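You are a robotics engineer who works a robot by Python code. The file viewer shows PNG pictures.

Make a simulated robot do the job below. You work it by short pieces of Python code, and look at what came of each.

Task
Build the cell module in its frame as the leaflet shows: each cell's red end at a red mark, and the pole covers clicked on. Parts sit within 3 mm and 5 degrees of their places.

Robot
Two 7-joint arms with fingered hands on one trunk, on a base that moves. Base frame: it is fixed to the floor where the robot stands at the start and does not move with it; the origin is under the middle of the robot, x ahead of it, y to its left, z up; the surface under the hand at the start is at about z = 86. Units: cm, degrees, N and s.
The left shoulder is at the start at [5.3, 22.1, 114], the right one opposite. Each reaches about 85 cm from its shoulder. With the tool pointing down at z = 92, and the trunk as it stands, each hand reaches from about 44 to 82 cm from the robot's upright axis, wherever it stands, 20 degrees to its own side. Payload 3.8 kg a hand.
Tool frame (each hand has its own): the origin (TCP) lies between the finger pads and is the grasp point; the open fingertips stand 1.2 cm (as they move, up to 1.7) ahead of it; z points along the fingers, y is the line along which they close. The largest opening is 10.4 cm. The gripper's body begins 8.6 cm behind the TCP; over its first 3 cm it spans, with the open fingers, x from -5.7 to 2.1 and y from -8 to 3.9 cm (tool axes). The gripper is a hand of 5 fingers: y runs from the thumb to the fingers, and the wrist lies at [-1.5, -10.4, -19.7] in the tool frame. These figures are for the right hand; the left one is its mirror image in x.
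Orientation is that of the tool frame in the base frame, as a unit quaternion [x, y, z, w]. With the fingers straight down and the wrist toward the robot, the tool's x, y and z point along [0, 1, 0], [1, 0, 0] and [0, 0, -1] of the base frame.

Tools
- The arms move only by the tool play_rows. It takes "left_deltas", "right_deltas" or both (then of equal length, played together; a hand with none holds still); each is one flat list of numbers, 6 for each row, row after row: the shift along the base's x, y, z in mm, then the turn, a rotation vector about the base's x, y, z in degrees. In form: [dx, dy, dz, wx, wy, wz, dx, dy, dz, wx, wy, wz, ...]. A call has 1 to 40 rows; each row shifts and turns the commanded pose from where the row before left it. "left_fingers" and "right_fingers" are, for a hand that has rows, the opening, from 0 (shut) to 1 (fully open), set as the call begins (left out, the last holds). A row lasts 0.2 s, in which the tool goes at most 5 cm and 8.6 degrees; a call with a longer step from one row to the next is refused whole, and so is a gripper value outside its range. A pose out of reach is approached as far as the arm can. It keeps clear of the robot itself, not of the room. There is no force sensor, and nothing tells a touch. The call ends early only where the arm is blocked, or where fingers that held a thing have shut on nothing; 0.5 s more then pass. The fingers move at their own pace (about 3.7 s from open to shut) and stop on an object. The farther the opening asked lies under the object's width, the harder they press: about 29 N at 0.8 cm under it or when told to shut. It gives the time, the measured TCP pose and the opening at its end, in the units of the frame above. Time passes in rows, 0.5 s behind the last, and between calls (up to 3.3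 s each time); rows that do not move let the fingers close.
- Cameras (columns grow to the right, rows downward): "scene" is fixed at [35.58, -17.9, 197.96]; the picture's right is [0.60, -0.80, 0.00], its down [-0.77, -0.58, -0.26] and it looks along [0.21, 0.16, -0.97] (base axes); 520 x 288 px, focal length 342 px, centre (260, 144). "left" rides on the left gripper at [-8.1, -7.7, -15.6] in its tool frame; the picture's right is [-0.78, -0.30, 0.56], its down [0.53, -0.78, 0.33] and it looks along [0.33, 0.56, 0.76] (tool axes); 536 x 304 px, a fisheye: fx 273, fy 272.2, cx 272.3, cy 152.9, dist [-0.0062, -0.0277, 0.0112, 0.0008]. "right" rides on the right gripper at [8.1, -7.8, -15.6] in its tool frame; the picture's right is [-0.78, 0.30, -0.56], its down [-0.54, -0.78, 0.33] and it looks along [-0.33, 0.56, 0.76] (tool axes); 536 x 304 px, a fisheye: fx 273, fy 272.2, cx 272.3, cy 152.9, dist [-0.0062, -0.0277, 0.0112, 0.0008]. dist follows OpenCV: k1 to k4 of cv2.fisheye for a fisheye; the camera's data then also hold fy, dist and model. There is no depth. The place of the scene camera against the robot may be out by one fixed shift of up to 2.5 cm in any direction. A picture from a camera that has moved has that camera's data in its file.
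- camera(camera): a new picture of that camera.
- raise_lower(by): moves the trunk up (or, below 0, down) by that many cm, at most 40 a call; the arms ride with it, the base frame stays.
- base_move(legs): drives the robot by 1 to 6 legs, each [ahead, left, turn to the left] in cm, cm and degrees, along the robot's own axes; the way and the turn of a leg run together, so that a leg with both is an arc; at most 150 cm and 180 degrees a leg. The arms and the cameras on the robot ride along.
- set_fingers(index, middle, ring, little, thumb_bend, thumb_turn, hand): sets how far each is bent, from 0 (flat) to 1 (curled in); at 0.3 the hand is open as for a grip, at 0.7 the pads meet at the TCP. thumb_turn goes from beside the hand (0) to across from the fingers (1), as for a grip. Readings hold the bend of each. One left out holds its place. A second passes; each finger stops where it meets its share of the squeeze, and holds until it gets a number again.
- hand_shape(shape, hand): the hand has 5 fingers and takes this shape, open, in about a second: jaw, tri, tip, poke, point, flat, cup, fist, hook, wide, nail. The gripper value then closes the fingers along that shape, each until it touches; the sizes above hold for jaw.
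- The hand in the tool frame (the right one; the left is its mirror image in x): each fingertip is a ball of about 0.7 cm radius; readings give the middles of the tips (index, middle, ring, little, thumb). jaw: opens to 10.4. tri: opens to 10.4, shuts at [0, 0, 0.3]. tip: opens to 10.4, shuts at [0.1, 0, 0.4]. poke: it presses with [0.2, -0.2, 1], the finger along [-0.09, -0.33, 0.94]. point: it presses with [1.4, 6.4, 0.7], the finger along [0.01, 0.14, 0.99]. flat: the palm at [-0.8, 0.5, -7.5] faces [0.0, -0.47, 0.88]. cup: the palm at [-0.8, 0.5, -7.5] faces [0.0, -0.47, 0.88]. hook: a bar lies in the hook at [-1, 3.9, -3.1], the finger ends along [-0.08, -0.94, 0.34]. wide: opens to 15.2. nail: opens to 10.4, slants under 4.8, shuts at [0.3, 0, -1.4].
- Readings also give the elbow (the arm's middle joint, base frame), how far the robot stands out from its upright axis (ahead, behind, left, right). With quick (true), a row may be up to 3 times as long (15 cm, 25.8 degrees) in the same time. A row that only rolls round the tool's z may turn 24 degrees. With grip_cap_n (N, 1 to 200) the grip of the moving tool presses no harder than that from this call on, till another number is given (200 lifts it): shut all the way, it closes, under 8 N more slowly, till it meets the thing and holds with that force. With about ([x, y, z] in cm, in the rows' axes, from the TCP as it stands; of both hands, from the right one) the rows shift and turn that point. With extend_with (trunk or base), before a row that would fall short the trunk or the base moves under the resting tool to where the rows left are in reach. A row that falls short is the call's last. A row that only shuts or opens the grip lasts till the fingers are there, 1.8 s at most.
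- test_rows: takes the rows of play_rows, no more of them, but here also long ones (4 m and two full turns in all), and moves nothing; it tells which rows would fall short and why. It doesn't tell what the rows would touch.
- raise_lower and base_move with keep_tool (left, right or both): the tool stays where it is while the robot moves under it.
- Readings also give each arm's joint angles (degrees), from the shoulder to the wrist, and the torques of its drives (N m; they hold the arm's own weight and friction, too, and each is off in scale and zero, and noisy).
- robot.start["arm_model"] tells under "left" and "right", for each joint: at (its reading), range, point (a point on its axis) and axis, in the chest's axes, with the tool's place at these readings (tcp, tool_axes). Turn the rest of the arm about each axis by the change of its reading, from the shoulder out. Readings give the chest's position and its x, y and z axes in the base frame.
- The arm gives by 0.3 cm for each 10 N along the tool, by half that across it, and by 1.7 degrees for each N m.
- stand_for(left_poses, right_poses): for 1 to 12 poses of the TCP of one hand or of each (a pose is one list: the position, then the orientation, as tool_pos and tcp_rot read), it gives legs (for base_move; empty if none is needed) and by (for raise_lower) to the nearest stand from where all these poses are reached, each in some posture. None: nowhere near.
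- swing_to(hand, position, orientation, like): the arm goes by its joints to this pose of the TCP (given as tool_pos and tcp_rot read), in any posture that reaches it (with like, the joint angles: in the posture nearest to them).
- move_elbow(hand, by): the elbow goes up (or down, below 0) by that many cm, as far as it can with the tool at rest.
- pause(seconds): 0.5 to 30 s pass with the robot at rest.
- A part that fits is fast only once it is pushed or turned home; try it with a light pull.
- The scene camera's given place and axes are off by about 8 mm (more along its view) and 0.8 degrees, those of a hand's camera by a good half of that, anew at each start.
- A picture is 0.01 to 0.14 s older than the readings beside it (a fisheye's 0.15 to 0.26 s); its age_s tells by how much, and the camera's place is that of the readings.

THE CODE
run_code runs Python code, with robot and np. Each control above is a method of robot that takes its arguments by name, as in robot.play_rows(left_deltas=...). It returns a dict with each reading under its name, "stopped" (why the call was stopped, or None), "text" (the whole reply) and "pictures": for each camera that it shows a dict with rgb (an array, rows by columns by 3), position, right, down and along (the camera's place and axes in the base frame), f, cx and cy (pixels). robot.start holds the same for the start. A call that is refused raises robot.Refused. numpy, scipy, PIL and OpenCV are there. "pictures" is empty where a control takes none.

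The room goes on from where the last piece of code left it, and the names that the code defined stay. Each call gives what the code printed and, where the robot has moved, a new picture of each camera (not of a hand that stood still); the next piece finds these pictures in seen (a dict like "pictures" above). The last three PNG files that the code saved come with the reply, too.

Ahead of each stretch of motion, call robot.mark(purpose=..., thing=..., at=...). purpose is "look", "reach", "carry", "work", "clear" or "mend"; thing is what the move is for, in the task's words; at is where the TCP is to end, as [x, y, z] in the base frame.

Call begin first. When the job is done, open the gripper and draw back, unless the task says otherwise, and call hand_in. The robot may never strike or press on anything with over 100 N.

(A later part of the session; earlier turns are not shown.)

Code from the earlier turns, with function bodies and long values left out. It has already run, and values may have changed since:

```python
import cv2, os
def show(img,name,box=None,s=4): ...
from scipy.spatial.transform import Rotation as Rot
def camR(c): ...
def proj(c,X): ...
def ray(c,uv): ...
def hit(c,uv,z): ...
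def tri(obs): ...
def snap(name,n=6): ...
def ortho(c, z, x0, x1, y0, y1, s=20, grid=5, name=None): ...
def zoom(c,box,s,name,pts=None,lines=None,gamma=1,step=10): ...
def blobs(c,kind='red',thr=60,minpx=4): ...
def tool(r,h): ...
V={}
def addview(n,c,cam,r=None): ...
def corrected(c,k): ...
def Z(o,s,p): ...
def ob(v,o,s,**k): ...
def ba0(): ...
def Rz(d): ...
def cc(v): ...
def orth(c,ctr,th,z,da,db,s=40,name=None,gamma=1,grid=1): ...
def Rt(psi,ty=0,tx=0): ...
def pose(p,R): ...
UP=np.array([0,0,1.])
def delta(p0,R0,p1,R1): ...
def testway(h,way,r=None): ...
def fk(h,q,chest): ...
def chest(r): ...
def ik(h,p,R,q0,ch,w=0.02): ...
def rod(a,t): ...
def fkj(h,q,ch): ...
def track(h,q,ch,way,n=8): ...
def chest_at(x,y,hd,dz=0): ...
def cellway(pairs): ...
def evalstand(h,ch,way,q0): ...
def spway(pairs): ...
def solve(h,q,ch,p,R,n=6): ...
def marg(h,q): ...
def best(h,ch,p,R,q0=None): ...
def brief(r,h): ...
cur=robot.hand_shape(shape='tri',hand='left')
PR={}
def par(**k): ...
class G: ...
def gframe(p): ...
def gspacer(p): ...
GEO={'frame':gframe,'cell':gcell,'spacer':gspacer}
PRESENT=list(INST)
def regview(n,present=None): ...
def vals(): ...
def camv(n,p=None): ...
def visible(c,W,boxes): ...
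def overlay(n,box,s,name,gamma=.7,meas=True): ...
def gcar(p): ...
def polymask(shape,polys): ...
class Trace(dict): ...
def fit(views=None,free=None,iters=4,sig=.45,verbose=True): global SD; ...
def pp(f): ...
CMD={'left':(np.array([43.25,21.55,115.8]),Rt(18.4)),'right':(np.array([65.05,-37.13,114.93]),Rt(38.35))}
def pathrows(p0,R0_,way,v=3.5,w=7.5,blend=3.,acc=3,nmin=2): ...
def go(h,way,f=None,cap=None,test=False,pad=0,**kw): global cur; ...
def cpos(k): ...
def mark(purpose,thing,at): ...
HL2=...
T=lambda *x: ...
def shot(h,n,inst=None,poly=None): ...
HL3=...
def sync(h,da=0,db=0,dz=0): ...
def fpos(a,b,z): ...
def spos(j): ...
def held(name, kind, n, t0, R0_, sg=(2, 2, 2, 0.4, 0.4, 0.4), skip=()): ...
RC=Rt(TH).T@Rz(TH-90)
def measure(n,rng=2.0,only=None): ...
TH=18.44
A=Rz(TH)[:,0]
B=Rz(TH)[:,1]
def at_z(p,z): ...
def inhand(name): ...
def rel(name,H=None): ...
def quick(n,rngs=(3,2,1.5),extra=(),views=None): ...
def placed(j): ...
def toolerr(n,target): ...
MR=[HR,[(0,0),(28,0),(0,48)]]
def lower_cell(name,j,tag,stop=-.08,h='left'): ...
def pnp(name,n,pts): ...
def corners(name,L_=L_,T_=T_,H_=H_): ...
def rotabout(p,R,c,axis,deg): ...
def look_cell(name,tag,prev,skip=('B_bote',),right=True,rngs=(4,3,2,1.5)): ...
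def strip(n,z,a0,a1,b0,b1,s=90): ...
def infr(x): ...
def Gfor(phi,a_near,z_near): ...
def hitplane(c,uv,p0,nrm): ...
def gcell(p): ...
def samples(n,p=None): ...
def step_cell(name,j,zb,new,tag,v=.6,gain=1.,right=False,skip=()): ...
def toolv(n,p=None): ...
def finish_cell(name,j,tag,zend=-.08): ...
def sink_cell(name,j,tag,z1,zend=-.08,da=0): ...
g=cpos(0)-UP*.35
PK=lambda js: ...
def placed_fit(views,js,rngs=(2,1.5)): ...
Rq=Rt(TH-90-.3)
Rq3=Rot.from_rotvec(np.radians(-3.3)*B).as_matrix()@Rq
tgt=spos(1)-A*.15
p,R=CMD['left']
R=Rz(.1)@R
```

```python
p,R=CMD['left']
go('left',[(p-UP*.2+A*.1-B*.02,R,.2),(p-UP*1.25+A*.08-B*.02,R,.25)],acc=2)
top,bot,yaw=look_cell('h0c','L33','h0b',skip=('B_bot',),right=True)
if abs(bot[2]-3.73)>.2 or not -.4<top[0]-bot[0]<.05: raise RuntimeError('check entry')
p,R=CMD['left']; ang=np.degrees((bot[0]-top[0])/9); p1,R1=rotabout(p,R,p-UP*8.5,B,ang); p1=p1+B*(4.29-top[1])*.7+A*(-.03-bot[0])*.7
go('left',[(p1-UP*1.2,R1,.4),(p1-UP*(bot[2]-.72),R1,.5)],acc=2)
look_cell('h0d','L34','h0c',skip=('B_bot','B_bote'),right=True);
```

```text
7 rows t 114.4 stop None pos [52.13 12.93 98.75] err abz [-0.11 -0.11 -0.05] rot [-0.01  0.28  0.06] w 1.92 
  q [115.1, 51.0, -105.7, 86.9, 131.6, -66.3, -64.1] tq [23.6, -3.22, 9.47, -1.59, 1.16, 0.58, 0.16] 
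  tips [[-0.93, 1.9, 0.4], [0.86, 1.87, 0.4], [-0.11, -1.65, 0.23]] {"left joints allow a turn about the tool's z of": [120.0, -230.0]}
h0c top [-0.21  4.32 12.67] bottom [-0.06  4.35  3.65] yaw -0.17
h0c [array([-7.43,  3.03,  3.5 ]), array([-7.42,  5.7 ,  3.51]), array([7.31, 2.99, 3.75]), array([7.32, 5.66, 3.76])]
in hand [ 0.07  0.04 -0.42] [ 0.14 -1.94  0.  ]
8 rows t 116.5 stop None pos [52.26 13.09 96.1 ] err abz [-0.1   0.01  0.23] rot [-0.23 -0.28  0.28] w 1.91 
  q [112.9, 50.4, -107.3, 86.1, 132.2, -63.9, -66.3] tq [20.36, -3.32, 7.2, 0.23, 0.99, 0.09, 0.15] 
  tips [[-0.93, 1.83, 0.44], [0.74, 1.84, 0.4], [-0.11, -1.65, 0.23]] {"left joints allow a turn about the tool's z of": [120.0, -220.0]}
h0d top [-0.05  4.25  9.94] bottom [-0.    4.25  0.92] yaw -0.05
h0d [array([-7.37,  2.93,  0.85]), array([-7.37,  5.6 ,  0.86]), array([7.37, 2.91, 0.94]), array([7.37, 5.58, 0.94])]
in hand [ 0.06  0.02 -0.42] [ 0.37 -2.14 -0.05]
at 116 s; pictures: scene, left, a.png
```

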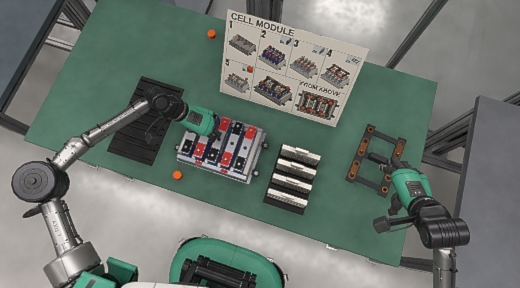

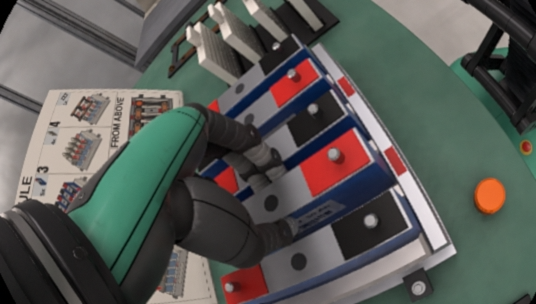

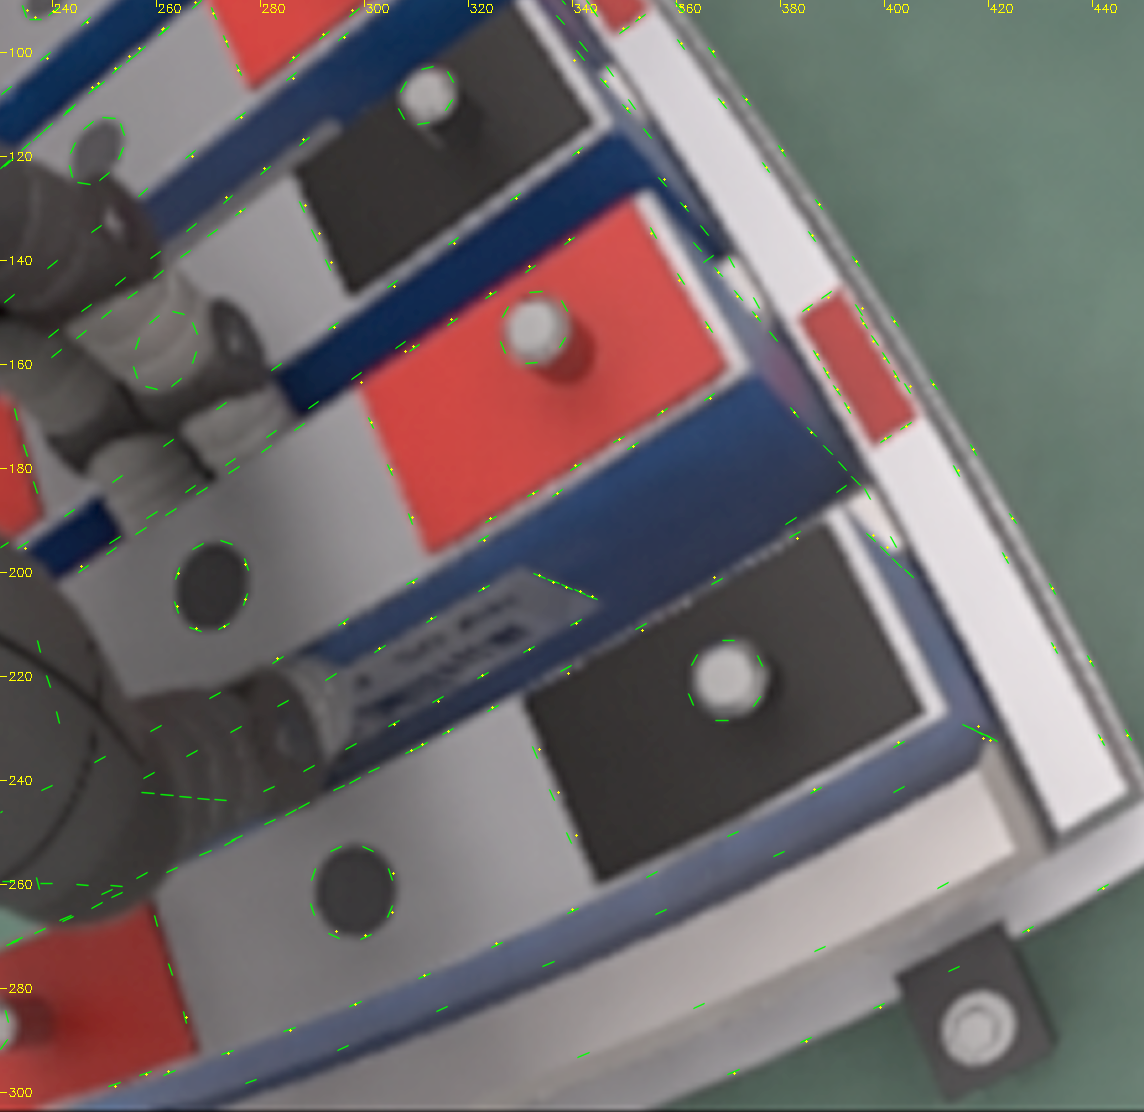

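```python
p,R=CMD['left']
go('left',[(p+UP*.05,R)],f=0,cap=3,acc=1,nmin=1,pad=3)
pk=at_z(fpos(-15,24,0),104)
mark('clear','fifth cell',pk)
go('left',[(p+UP*2,R,.8)],f=.27,acc=1)
placed(1)
go('left',[(at_z(p,102),R,2),(pk,Rt(TH-38),3.5)],f=.42)
shot('left','L35',poly=[HL2]);shot('right','R35',poly=MR);shot('scene','S35',poly=[[(0,60),(160,100),(170,185),(0,288)]])
placed_fit(['L35','R35','S35'],[0,1,2,3,4])
overlay('L35',(200,0,440,150),6,'a.png');
```

```text
4 rows t 117.8 stop None pos [52.35 12.98 96.12] err abz [-0.05 -0.12  0.2 ] rot [-0.02 -0.13  0.06] w 2.38 
  q [113.0, 50.3, -107.4, 86.1, 132.1, -64.1, -66.1] tq [20.23, -3.98, 7.02, -0.47, 0.78, 0.2, 0.11] 
  tips [[-0.91, 1.96, 0.28], [0.96, 1.72, 0.31], [-0.1, -1.97, 0.33]] {"left joints allow a turn about the tool's z of": [120.0, -220.0]}
3 rows t 119.6 stop None pos [52.46 12.96 97.71] err abz [ 0.05 -0.17 -0.16] rot [-0.13 -0.15  0.06] w 2.73 
  q [114.0, 50.3, -106.1, 85.6, 132.1, -66.0, -65.1] tq [18.69, -3.06, 6.67, -0.84, 0.6, 0.11, 0.02] 
  tips [[-0.96, 2.09, 0.41], [0.88, 2.09, 0.36], [0.0, -2.04, 0.28]] {"left joints allow a turn about the tool's z of": [110.0, -230.0]}
12 rows t 122.7 stop None pos [ 31.94  26.9  104.05] err abz [-0.06 -0.02  0.05] rot [-0.19 -0.13 -0.07] w 4.21 
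  q [135.6, 104.5, -104.3, 121.9, 105.6, -77.6, -17.4] tq [7.0, -8.83, 5.6, 0.4, 0.28, 0.56, 0.09] 
  tips [[-0.93, 2.88, 0.48], [0.92, 2.96, 0.43], [0.0, -2.88, 0.25]] {"left joints allow a turn about the tool's z of": [150.0, -100.0]}
p0a=-0.06±0.03  p0b=-0.06±0.02  p0t=-0.22±0.19  p0z=0.07±0.04
p1a=-0.03±0.03  p1b=-0.01±0.02  p1t=0.27±0.19  p1z=0.04±0.03
p2a=-0.05±0.03  p2b=-0.02±0.02  p2t=0.40±0.19  p2z=0.03±0.03
p3a=0.01±0.02  p3b=-0.03±0.02  p3t=-0.04±0.21  p3z=0.01±0.03
p4a=-0.07±0.02  p4b=-0.04±0.03  p4t=-0.10±0.25  p4z=0.05±0.04
at 123 s; pictures: scene, left, a.png
```

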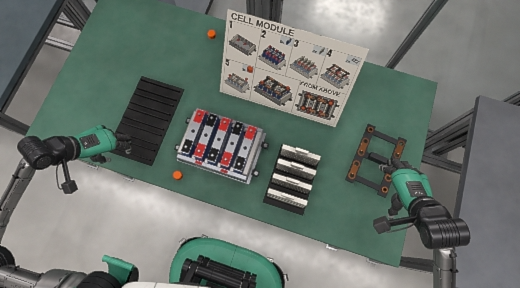

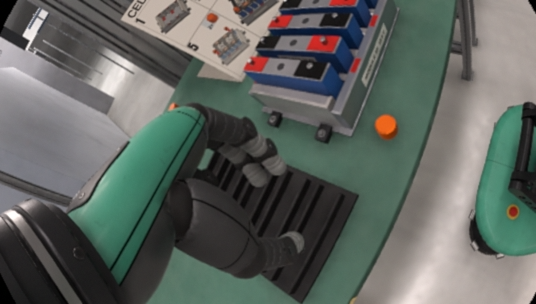

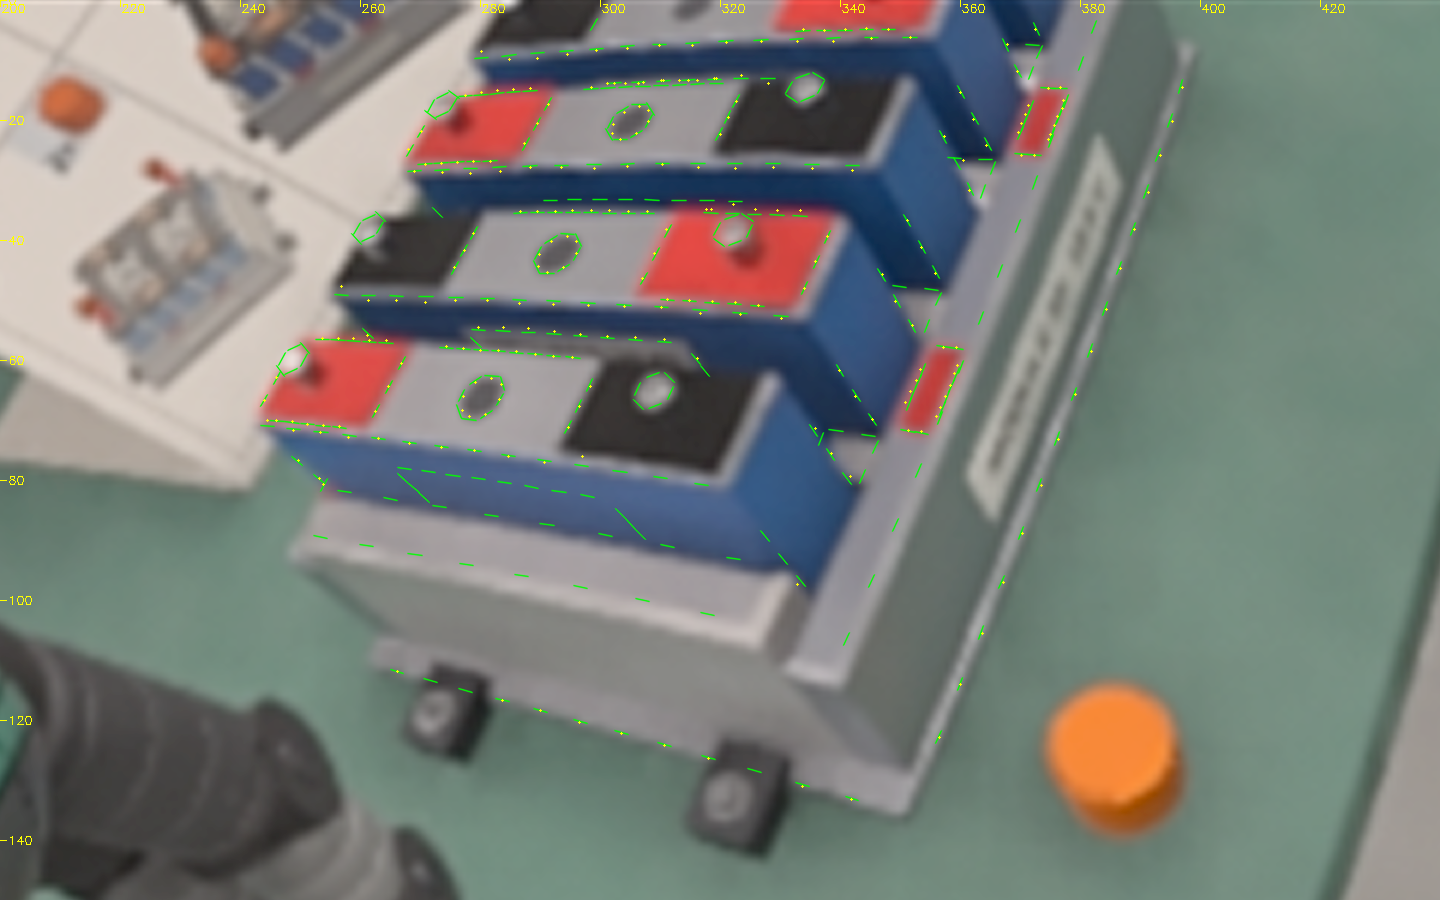

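```python
fit(iters=2)
def tpos(k): return np.array([PR[f's{k}x'][0],PR[f's{k}y'][0],PR['zs'][0]+PR['tH'][0]])
pp(lambda k:k[:5]=='right' or k in('sL','sT','tL','tT','tH','zs','zf'))
mark('reach','first spacer',tpos(3)-UP*.5)
cur=robot.hand_shape(shape='tri',hand='right')
go('right',[(tpos(3)+UP*7,Rt(TH),2.6),(tpos(3)+UP*2.2,Rt(TH),1.3)],f=.22)
mir=lambda P:[(541-x,y) for x,y in P]
HR2=mir(HL2);HR3=mir(HL3);COR=[(0,0),(28,0),(0,48)]
shot('right','R36',poly=[HR3,COR])
for rng in (3,2,1.5): measure('R36',rng); fit(iters=2)
pp(lambda k:k[:5]=='right' or k in('sL','sT','tL','tT','tH','zs','zf'))
toolerr('R36',tpos(3))
overlay('R36',(60,90,340,304),4.8,'a.png');
```

```text
n 25362 mad 0.113
zf=86.56±0.08  sL=5.98±0.01  sT=0.67±0.00  zs=95.37±0.08  tL=1.96±0.00  tT=0.37±0.00  tH=2.19±0.01  right0=0.42±0.04  right1=-0.22±0.03  right2=0.02±0.04  right3=0.29±0.07  right4=0.27±0.05  right5=-0.51±0.07  right_bias=-0.29±0.02
16 rows t 127.3 stop None pos [ 65.69 -13.98  99.7 ] err abz [-0.17 -0.01 -0.06] rot [-0.05  0.32 -0.05] w 2.21 
  q [112.8, 45.1, -98.4, 102.7, 68.3, -70.6, 62.6] tq [16.68, -0.15, 6.28, -1.54, -0.75, 0.47, 0.01] 
  tips [[0.88, 1.8, 0.41], [-0.92, 1.8, 0.42], [0.01, -1.95, 0.23]] {"right joints allow a turn about the tool's z of": [130.0, -140.0]}
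n 25632 mad 0.112
n 25625 mad 0.112
n 25628 mad 0.112
zf=86.57±0.08  sL=5.98±0.01  sT=0.67±0.00  zs=95.38±0.08  tL=1.96±0.00  tT=0.37±0.00  tH=2.18±0.01  right0=0.42±0.04  right1=-0.22±0.03  right2=0.02±0.04  right3=0.27±0.07  right4=0.25±0.05  right5=-0.49±0.07  right_bias=-0.28±0.02
tool-target abz [-0.04  0.    2.22]
at 127 s; pictures: scene, right, a.png
```

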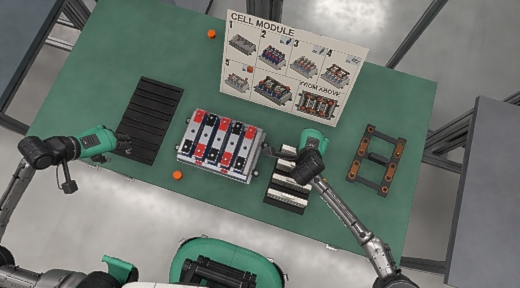

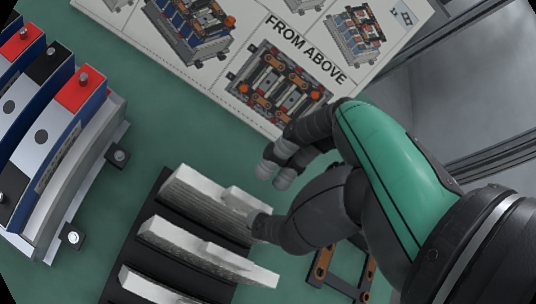

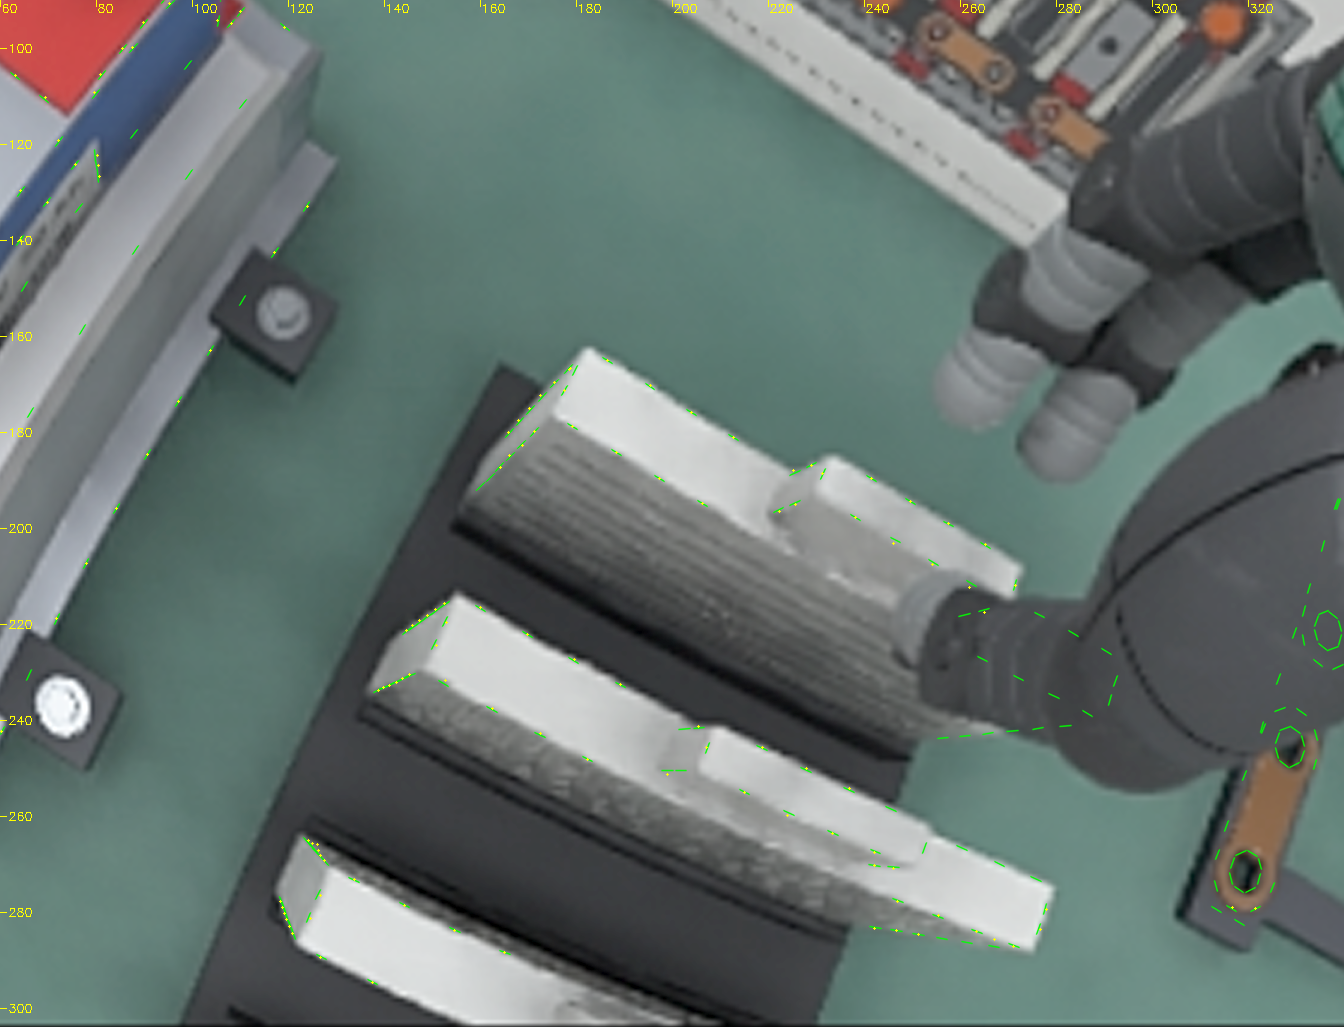

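```python
par(sH=(8.8,.05))
for n in V:
    if any(i[0]=='s' for i in V[n].get('meas',{})): measure(n,1.5,only=[i for i in V[n]['inst'] if i[0]=='s'])
def gapb(j): return PR['pitch'][0]*(1.5-j)+(PR[f'p{j}b'][0]+PR[f'p{j+1}b'][0])/2
def gpos(j,z): return at_z(fpos(0,gapb(j),0),z)
p=CMD['right'][0]-UP*2.7+A*.04
go('right',[(p,Rt(TH),1)])
go('right',[],f=0,cap=15)
PRESENT.remove('s3')
mark('carry','first spacer',gpos(3,97.1))
go('right',[(p+UP*1.5,Rt(TH),1),(at_z(p,109.3),Rt(TH),2.5),(gpos(3,109),Rt(TH+90),3),(gpos(3,107.5),Rt(TH+90),.8)],w=7)
HR4=mir([(0,195),(60,200),(125,135),(185,97),(252,112),(278,138),(293,165),(292,195),(270,208),(246,204),(222,175),(222,185),(250,208),(262,214),(292,208),(304,228),(298,255),(275,266),(245,280),(200,270),(175,250),(160,304),(0,304)])
shot('right','R37',poly=[HR4,COR]); held('g3','spacer','R37',np.array([0,0,1.7]),RC,sg=(3,3,3,.4,.4,.4))
overlay('R37',(100,110,340,304),5.6,'a.png');
```

```text
5 rows t 128.6 stop None pos [ 65.96 -13.85  97.08] err abz [0.09 0.02 0.02] rot [-0.05  0.32 -0.05] w 2.21 
  q [110.0, 45.1, -99.4, 103.0, 65.1, -68.5, 64.2] tq [16.44, -0.64, 6.2, -1.06, -0.85, 0.49, 0.03] 
  tips [[0.88, 1.8, 0.41], [-0.92, 1.8, 0.42], [0.01, -1.95, 0.23]] {"right joints allow a turn about the tool's z of": [130.0, -140.0]}
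1 rows t 130.3 stop None pos [ 65.96 -13.84  97.08] err abz [0.09 0.03 0.02] rot [ 0.04  0.25 -0.05] w 0.17 
  q [110.0, 45.1, -99.4, 103.1, 65.1, -68.5, 64.3] tq [16.83, -0.29, 6.29, -1.1, -0.82, 0.44, 0.03] 
  tips [[0.99, 0.69, 0.42], [-0.95, 0.76, 0.36], [-0.01, -0.95, 0.36]] {"right joints allow a turn about the tool's z of": [130.0, -140.0]}
23 rows t 136.1 stop None pos [ 55.87   2.85 107.7 ] err abz [0.02 0.07 0.2 ] rot [-0.06  0.34 -0.38] w 0.2 
  q [106.0, 16.7, -77.6, 67.7, 113.6, -76.5, -37.1] tq [19.86, 0.82, 5.8, -0.21, 0.52, 0.78, 0.03] 
  tips [[0.82, 0.75, 0.44], [-0.95, 0.76, 0.36], [-0.01, -0.95, 0.36]] {"right joints allow a turn about the tool's z of": [170.0, -40.0]}
at 136 s; pictures: scene, right, a.png
```

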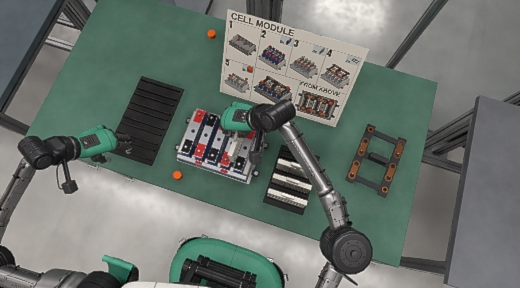

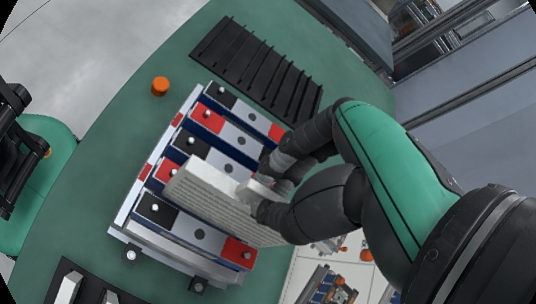

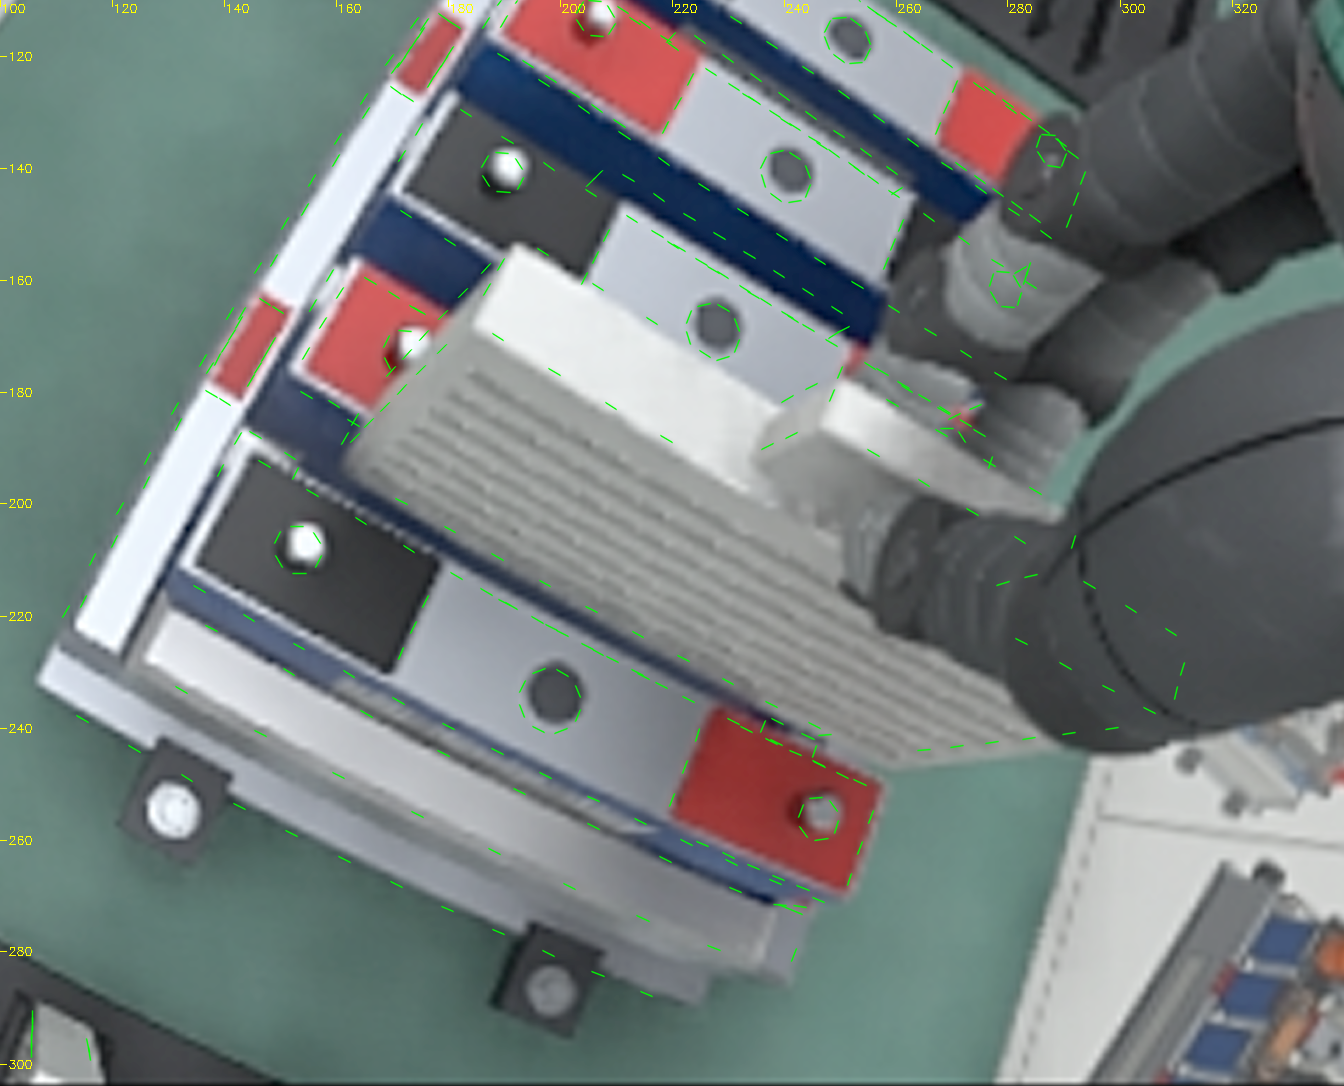

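```python
_gcell=gcell
def gcell(p):
    g=_gcell(p); g.lab=np.where((g.lab=='label')&(g.P[:,1]>0),'none',g.lab); return g
GEO['cell']=gcell
_samples2=samples
def samples(n,p=None):
    out=_samples2(n,p)
    for i in out:
        k=out[i][3]!='none'; out[i]=tuple(x[k] for x in out[i])
    return out
o=(100,110)
pnp('g3','R37',[('R37',(-5.98,.67,0),Z(o,5.6,(518,243))),('R37',(-5.98,-.67,0),Z(o,5.6,(473,321))),('R37',(-1.96,.37,2.18),Z(o,5.6,(843,377))),('R37',(-1.96,-.37,2.18),Z(o,5.6,(821,423))),('R37',(5.98,-.67,-8.6),Z(o,5.6,(893,771))),('R37',(-5.98,-.67,-8.6),Z(o,5.6,(349,474)))])
quick('R37');rel('g3',8.8);corners('g3',5.98,.67,8.8)
shot('scene','S37',PRESENT+['g3'],poly=[[(218,100),(400,100),(400,288),(300,200),(285,140),(265,130),(263,168),(249,168),(249,134),(218,132)],[(0,100),(135,120),(135,200),(0,288)]])
shot('left','L37',PRESENT+['g3'],poly=[HL2])
overlay('R37',(130,130,310,290),7,'a.png');overlay('S37',(190,110,270,190),12,'b.png');overlay('L37',(240,0,420,90),7,'c.png');
```

```text
[ 0.57 -1.71  0.92 -0.09 -0.09 -0.06] [ 0.34 -0.14  0.02  0.59 -0.22 -0.52 -0.03  0.18  0.13  0.19 -0.24 -0.3 ]
g3 top [ 0.17 -6.59 19.28] bottom [ 0.23 -6.65 10.48] yaw -0.82
g3 [array([ 6.22, -6.07, 10.51]), array([ 6.2 , -7.41, 10.52]), array([-5.74, -5.89, 10.44]), array([-5.76, -7.23, 10.45])]
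at 136 s; pictures: a.png, b.png, c.png
```

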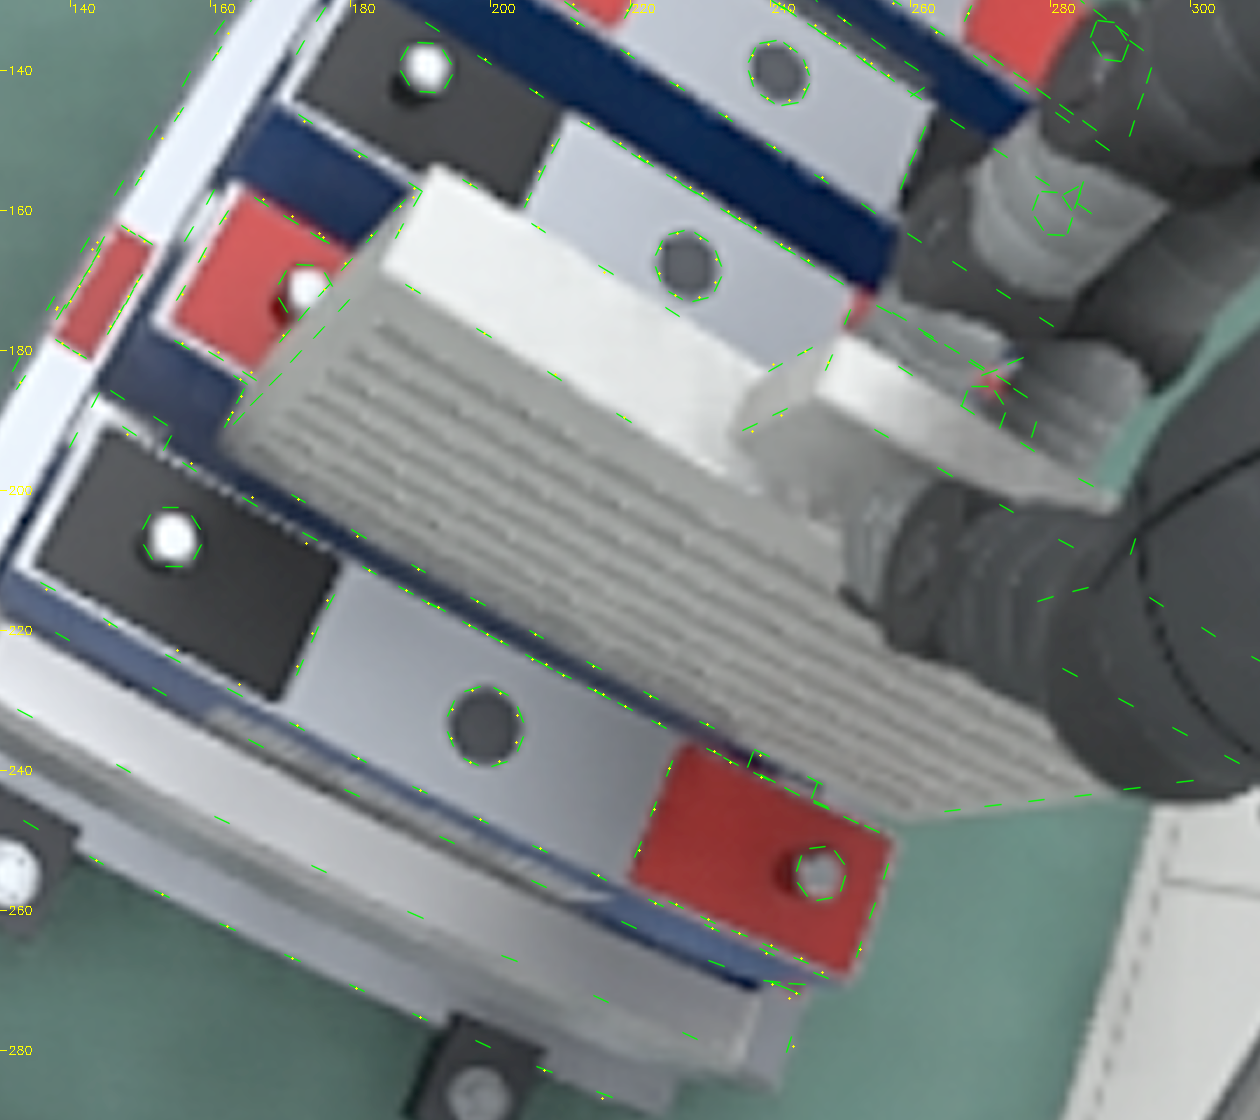

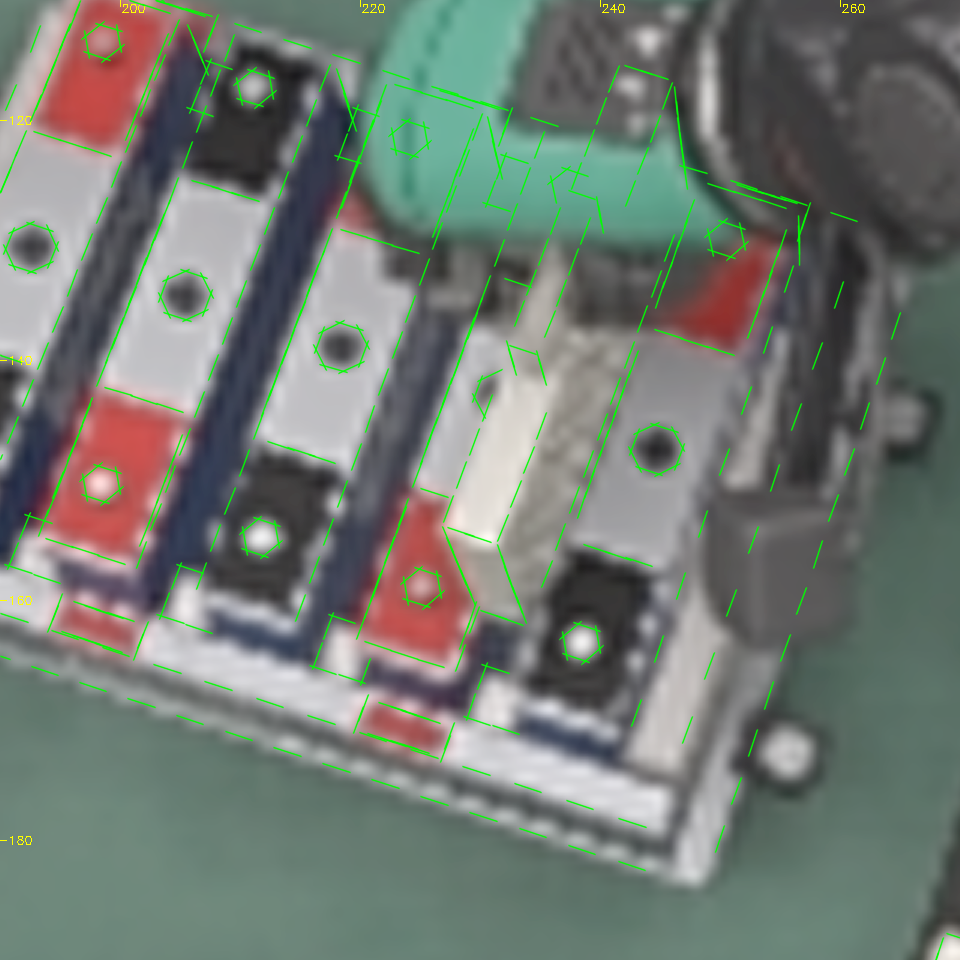

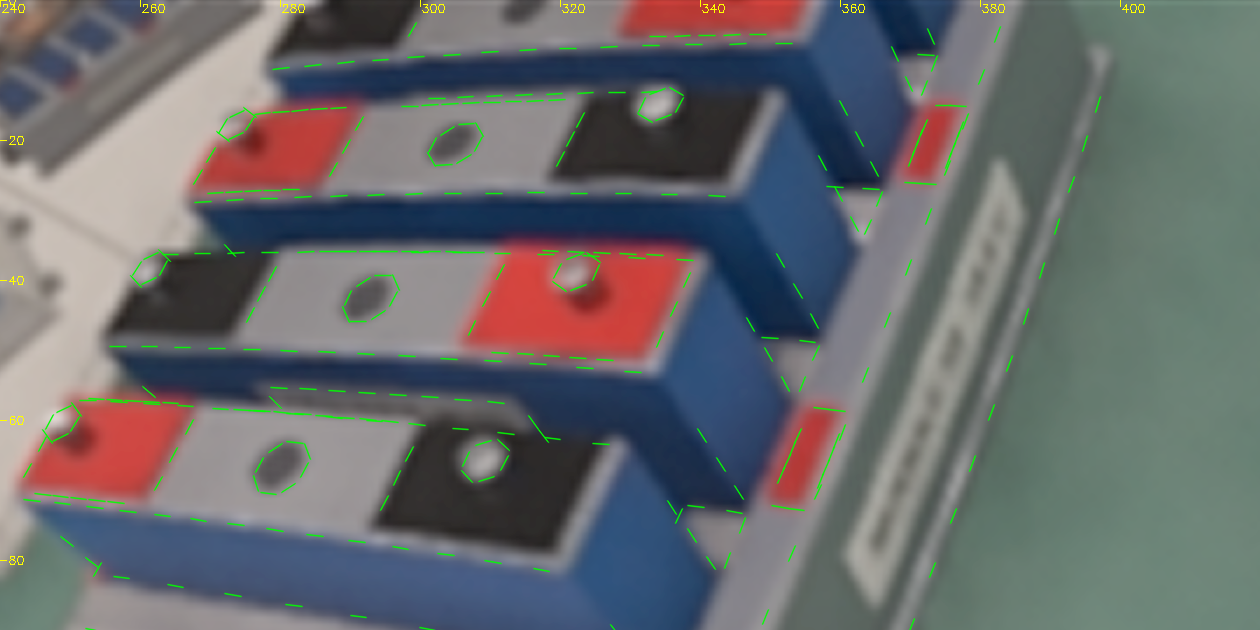

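```python
par(sH=(8.55,.2))
quick('R37',views=['R37','S37'],extra=('sH',),rngs=(2,1.5,1.2));pp(lambda k:k=='sH')
rel('g3',8.8);corners('g3',5.98,.67,8.8);print(gapb(3),inhand('g3')[0],Rot.from_matrix(inhand('g3')[1]@RC.T).as_rotvec(degrees=True))
def armmask(c,h,r):
    p,R=tool(r,h); m=np.zeros(c['rgb'].shape[:2],np.uint8); sx=1 if h=='right' else -1
    T=lambda x,y,z:p+R@np.array([sx*x,y,z],float)
    tips=[p+R@np.array(t) for t in r[h+'_fingertips']]
    segs=[(T(-1.5,-10.4,-19.7),np.array(r[h+'_elbow']),4),(T(-1.5,-10.4,-19.7),T(-1.5,-5,-13),5),(T(-1.5,-4,-12),T(-1.5,2.5,-6),4.3),(T(8.1,-7.8,-16),T(8.1,-8.5,-17),2.8),(T(8.1,-7.8,-15.6),T(0,-6,-14),1.3),
          (T(0,-3,-7),tips[4],1.2),(T(0,-3.5,-8),T(0,-3.5,-3),2),(T(.9,3.8,-3),tips[0],1.1),(T(-1,3.8,-3),tips[1],1.1)]
    for a,b,rad in segs:
        for s in np.linspace(0,1,12):
            x=a+(b-a)*s; d=(x-c['position'])@c['along']
            if d>3: cv2.circle(m,tuple(int(v) for v in proj(c,x)),int(np.ceil(rad*c['f']/d)),1,-1)
    return m
def sshot(n,inst=None):
    shot('scene',n,inst); c=camv(n); V[n]['mask']=armmask(c,'left',cur)|armmask(c,'right',cur)
def look_sp(name,tag,prev,skip=(),rngs=(3,2,1.5,1.2)):
    shot('right','R'+tag,poly=[HR4,COR]); held(name,'spacer','R'+tag,*inhand(prev),skip=skip,sg=(2,2,2,.3,.3,.3))
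    sshot('S'+tag,PRESENT+[name])
    quick('R'+tag,views=['R'+tag,'S'+tag],rngs=rngs); r=rel(name,8.8); corners(name,5.98,.67,8.8)
    print('in hand',inhand(name)[0],Rot.from_matrix(inhand(name)[1]@RC.T).as_rotvec(degrees=True))
    overlay('R'+tag,(120,110,320,290),6,'a.png'); return r
def step_sp(name,j,zb,v=.5,gain=1.,level=True):
    top,bot,yaw=rel(name,8.8); p,R=CMD['right']; c=fpos(*bot)
    if level:
        p,R=rotabout(p,R,c,B,-gain*np.degrees((top[0]-bot[0])/8.8)); p,R=rotabout(p,R,c,A,gain*np.degrees((top[1]-bot[1])/8.8))
    p,R=rotabout(p,R,c,UP,-yaw*gain); p=p+gain*(-A*bot[0]+B*(gapb(j)-bot[1]))
    dz=bot[2]-zb
    go('right',[(p-UP*min(.3*dz,.4),R,min(v,.3)),(p-UP*dz,R,v)],acc=2)
step_sp('g3',3,9.45)
look_sp('g3a','38','g3');
```

```text
sH=8.61±0.17
g3 top [ 0.14 -6.64 19.37] bottom [ 0.21 -6.73 10.57] yaw -0.87
g3 [array([ 6.2 , -6.15, 10.61]), array([ 6.18, -7.49, 10.62]), array([-5.76, -5.97, 10.52]), array([-5.78, -7.31, 10.54])]
-6.507109455684975 [-0.04 -0.14  1.6 ] [ 0.41 -0.77  0.48]
g3 top [ 0.14 -6.64 19.37] bottom [ 0.21 -6.73 10.57] yaw -0.87
4 rows t 137.4 stop None pos [ 55.71   2.84 106.56] err abz [ 0.   -0.01  0.18] rot [-0.27 -0.1   0.14] w 0.2 
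  q [104.3, 17.1, -77.4, 68.7, 113.5, -76.0, -38.4] tq [19.73, 0.01, 6.1, -0.38, 0.6, 0.69, -0.03] 
  tips [[0.82, 0.75, 0.44], [-0.95, 0.76, 0.36], [-0.01, -0.95, 0.36]] {"right joints allow a turn about the tool's z of": [170.0, -40.0]}
g3a top [-0.15 -6.65 18.45] bottom [-0.09 -6.64  9.65] yaw 0.11
g3a [array([ 5.89, -5.96,  9.69]), array([ 5.89, -7.3 ,  9.69]), array([-6.07, -5.98,  9.61]), array([-6.07, -7.32,  9.61])]
in hand [-0.   -0.2   1.46] [ 0.23 -0.99  0.35]
at 137 s; pictures: scene, right, a.png
```

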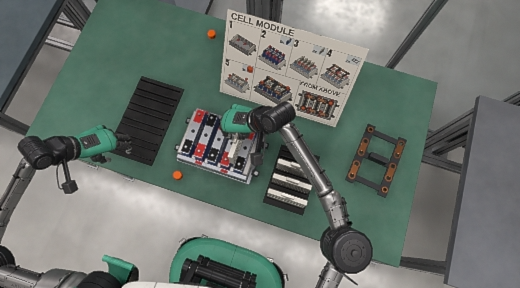

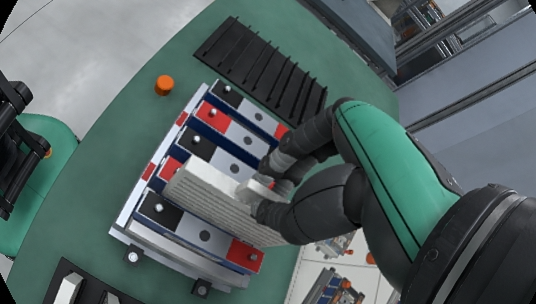

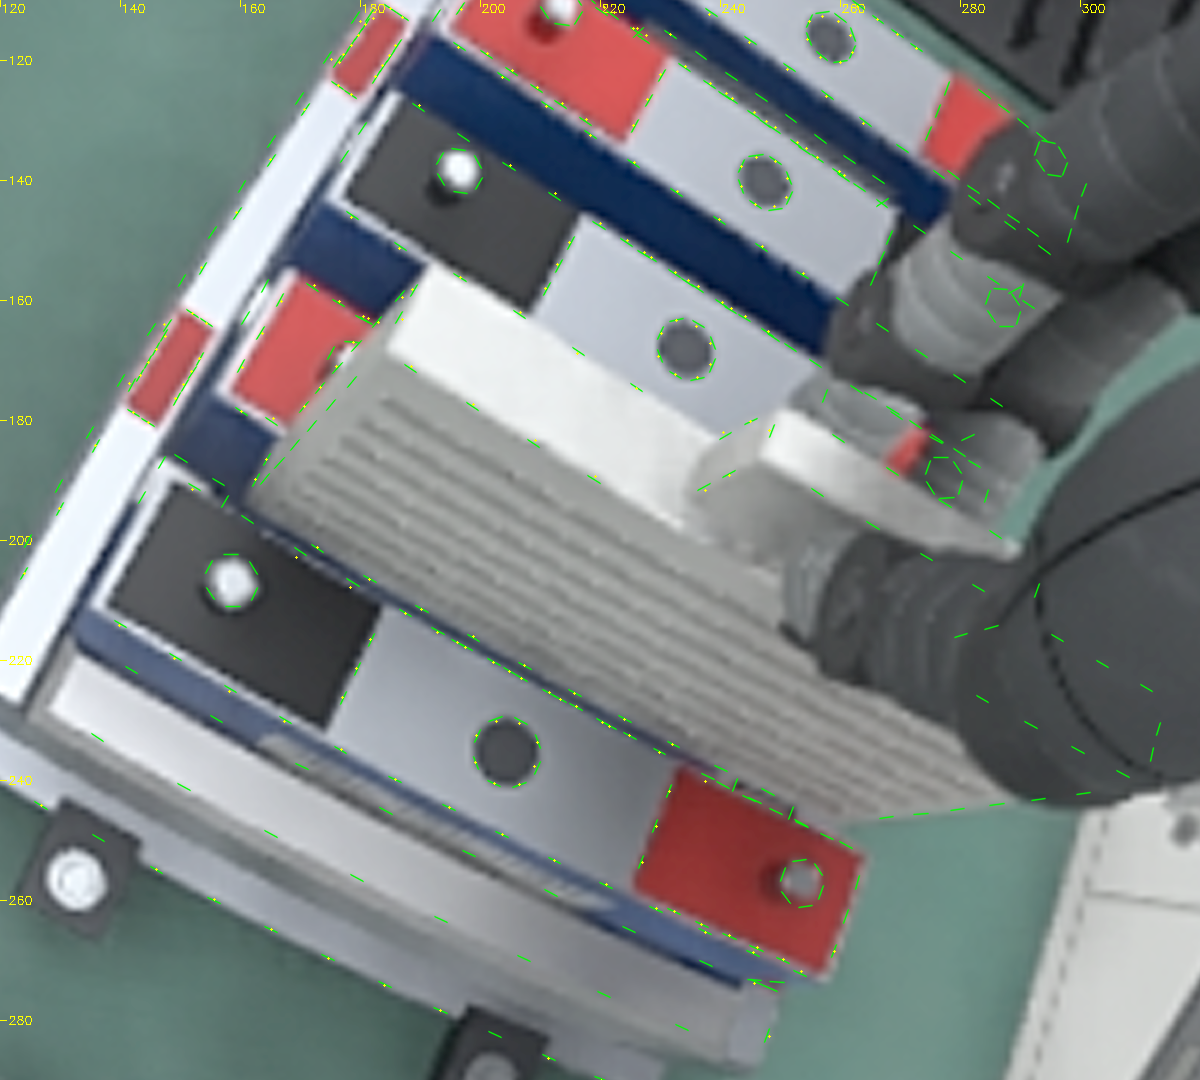

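```python
ZH=[1.7]
def pin(name):
    z=inhand(name)[0][2]; PR[name+'_5'][1]=PR[name+'_5'][0]+ZH[0]-z; PR[name+'_5'][2]=.03
def look_sp(name,tag,prev,skip=(),rngs=(3,2,1.5,1.2)):
    shot('right','R'+tag,poly=[HR4,COR]); held(name,'spacer','R'+tag,*inhand(prev),skip=skip,sg=(2,2,2,.3,.3,.3)); pin(name)
    sshot('S'+tag,PRESENT+[name])
    quick('R'+tag,views=['R'+tag,'S'+tag],rngs=rngs); r=rel(name,8.8); corners(name,5.98,.67,8.8)
    print('in hand',inhand(name)[0],Rot.from_matrix(inhand(name)[1]@RC.T).as_rotvec(degrees=True))
    overlay('R'+tag,(120,110,320,290),6,'a.png'); return r
pin('g3a');quick('R38',views=['R38','S38'],rngs=(1.5,1.2))
step_sp('g3a',3,8.2,v=.3)
look_sp('g3b','39','g3a',skip=('bot',));
```

```text
g3a top [-0.1  -6.56 18.21] bottom [-0.09 -6.57  9.41] yaw 0.19
6 rows t 139.1 stop None pos [ 55.92   3.04 105.2 ] err abz [0.17 0.07 0.03] rot [-0.21 -0.13 -0.24] w 0.2 
  q [103.1, 17.4, -77.7, 69.3, 112.6, -74.8, -38.2] tq [19.62, -0.29, 5.96, -0.15, 0.52, 0.82, 0.01] 
  tips [[0.82, 0.75, 0.44], [-0.95, 0.76, 0.36], [-0.01, -0.95, 0.36]] {"right joints allow a turn about the tool's z of": [170.0, -40.0]}
g3b top [ 0.04 -6.49 17.02] bottom [ 0.05 -6.49  8.22] yaw 0.10
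g3b [array([ 6.03, -5.81,  8.23]), array([ 6.03, -7.15,  8.23]), array([-5.93, -5.83,  8.21]), array([-5.93, -7.17,  8.21])]
in hand [-0.07 -0.09  1.7 ] [ 0.38 -0.66  0.3 ]
at 139 s; pictures: scene, right, a.png
```

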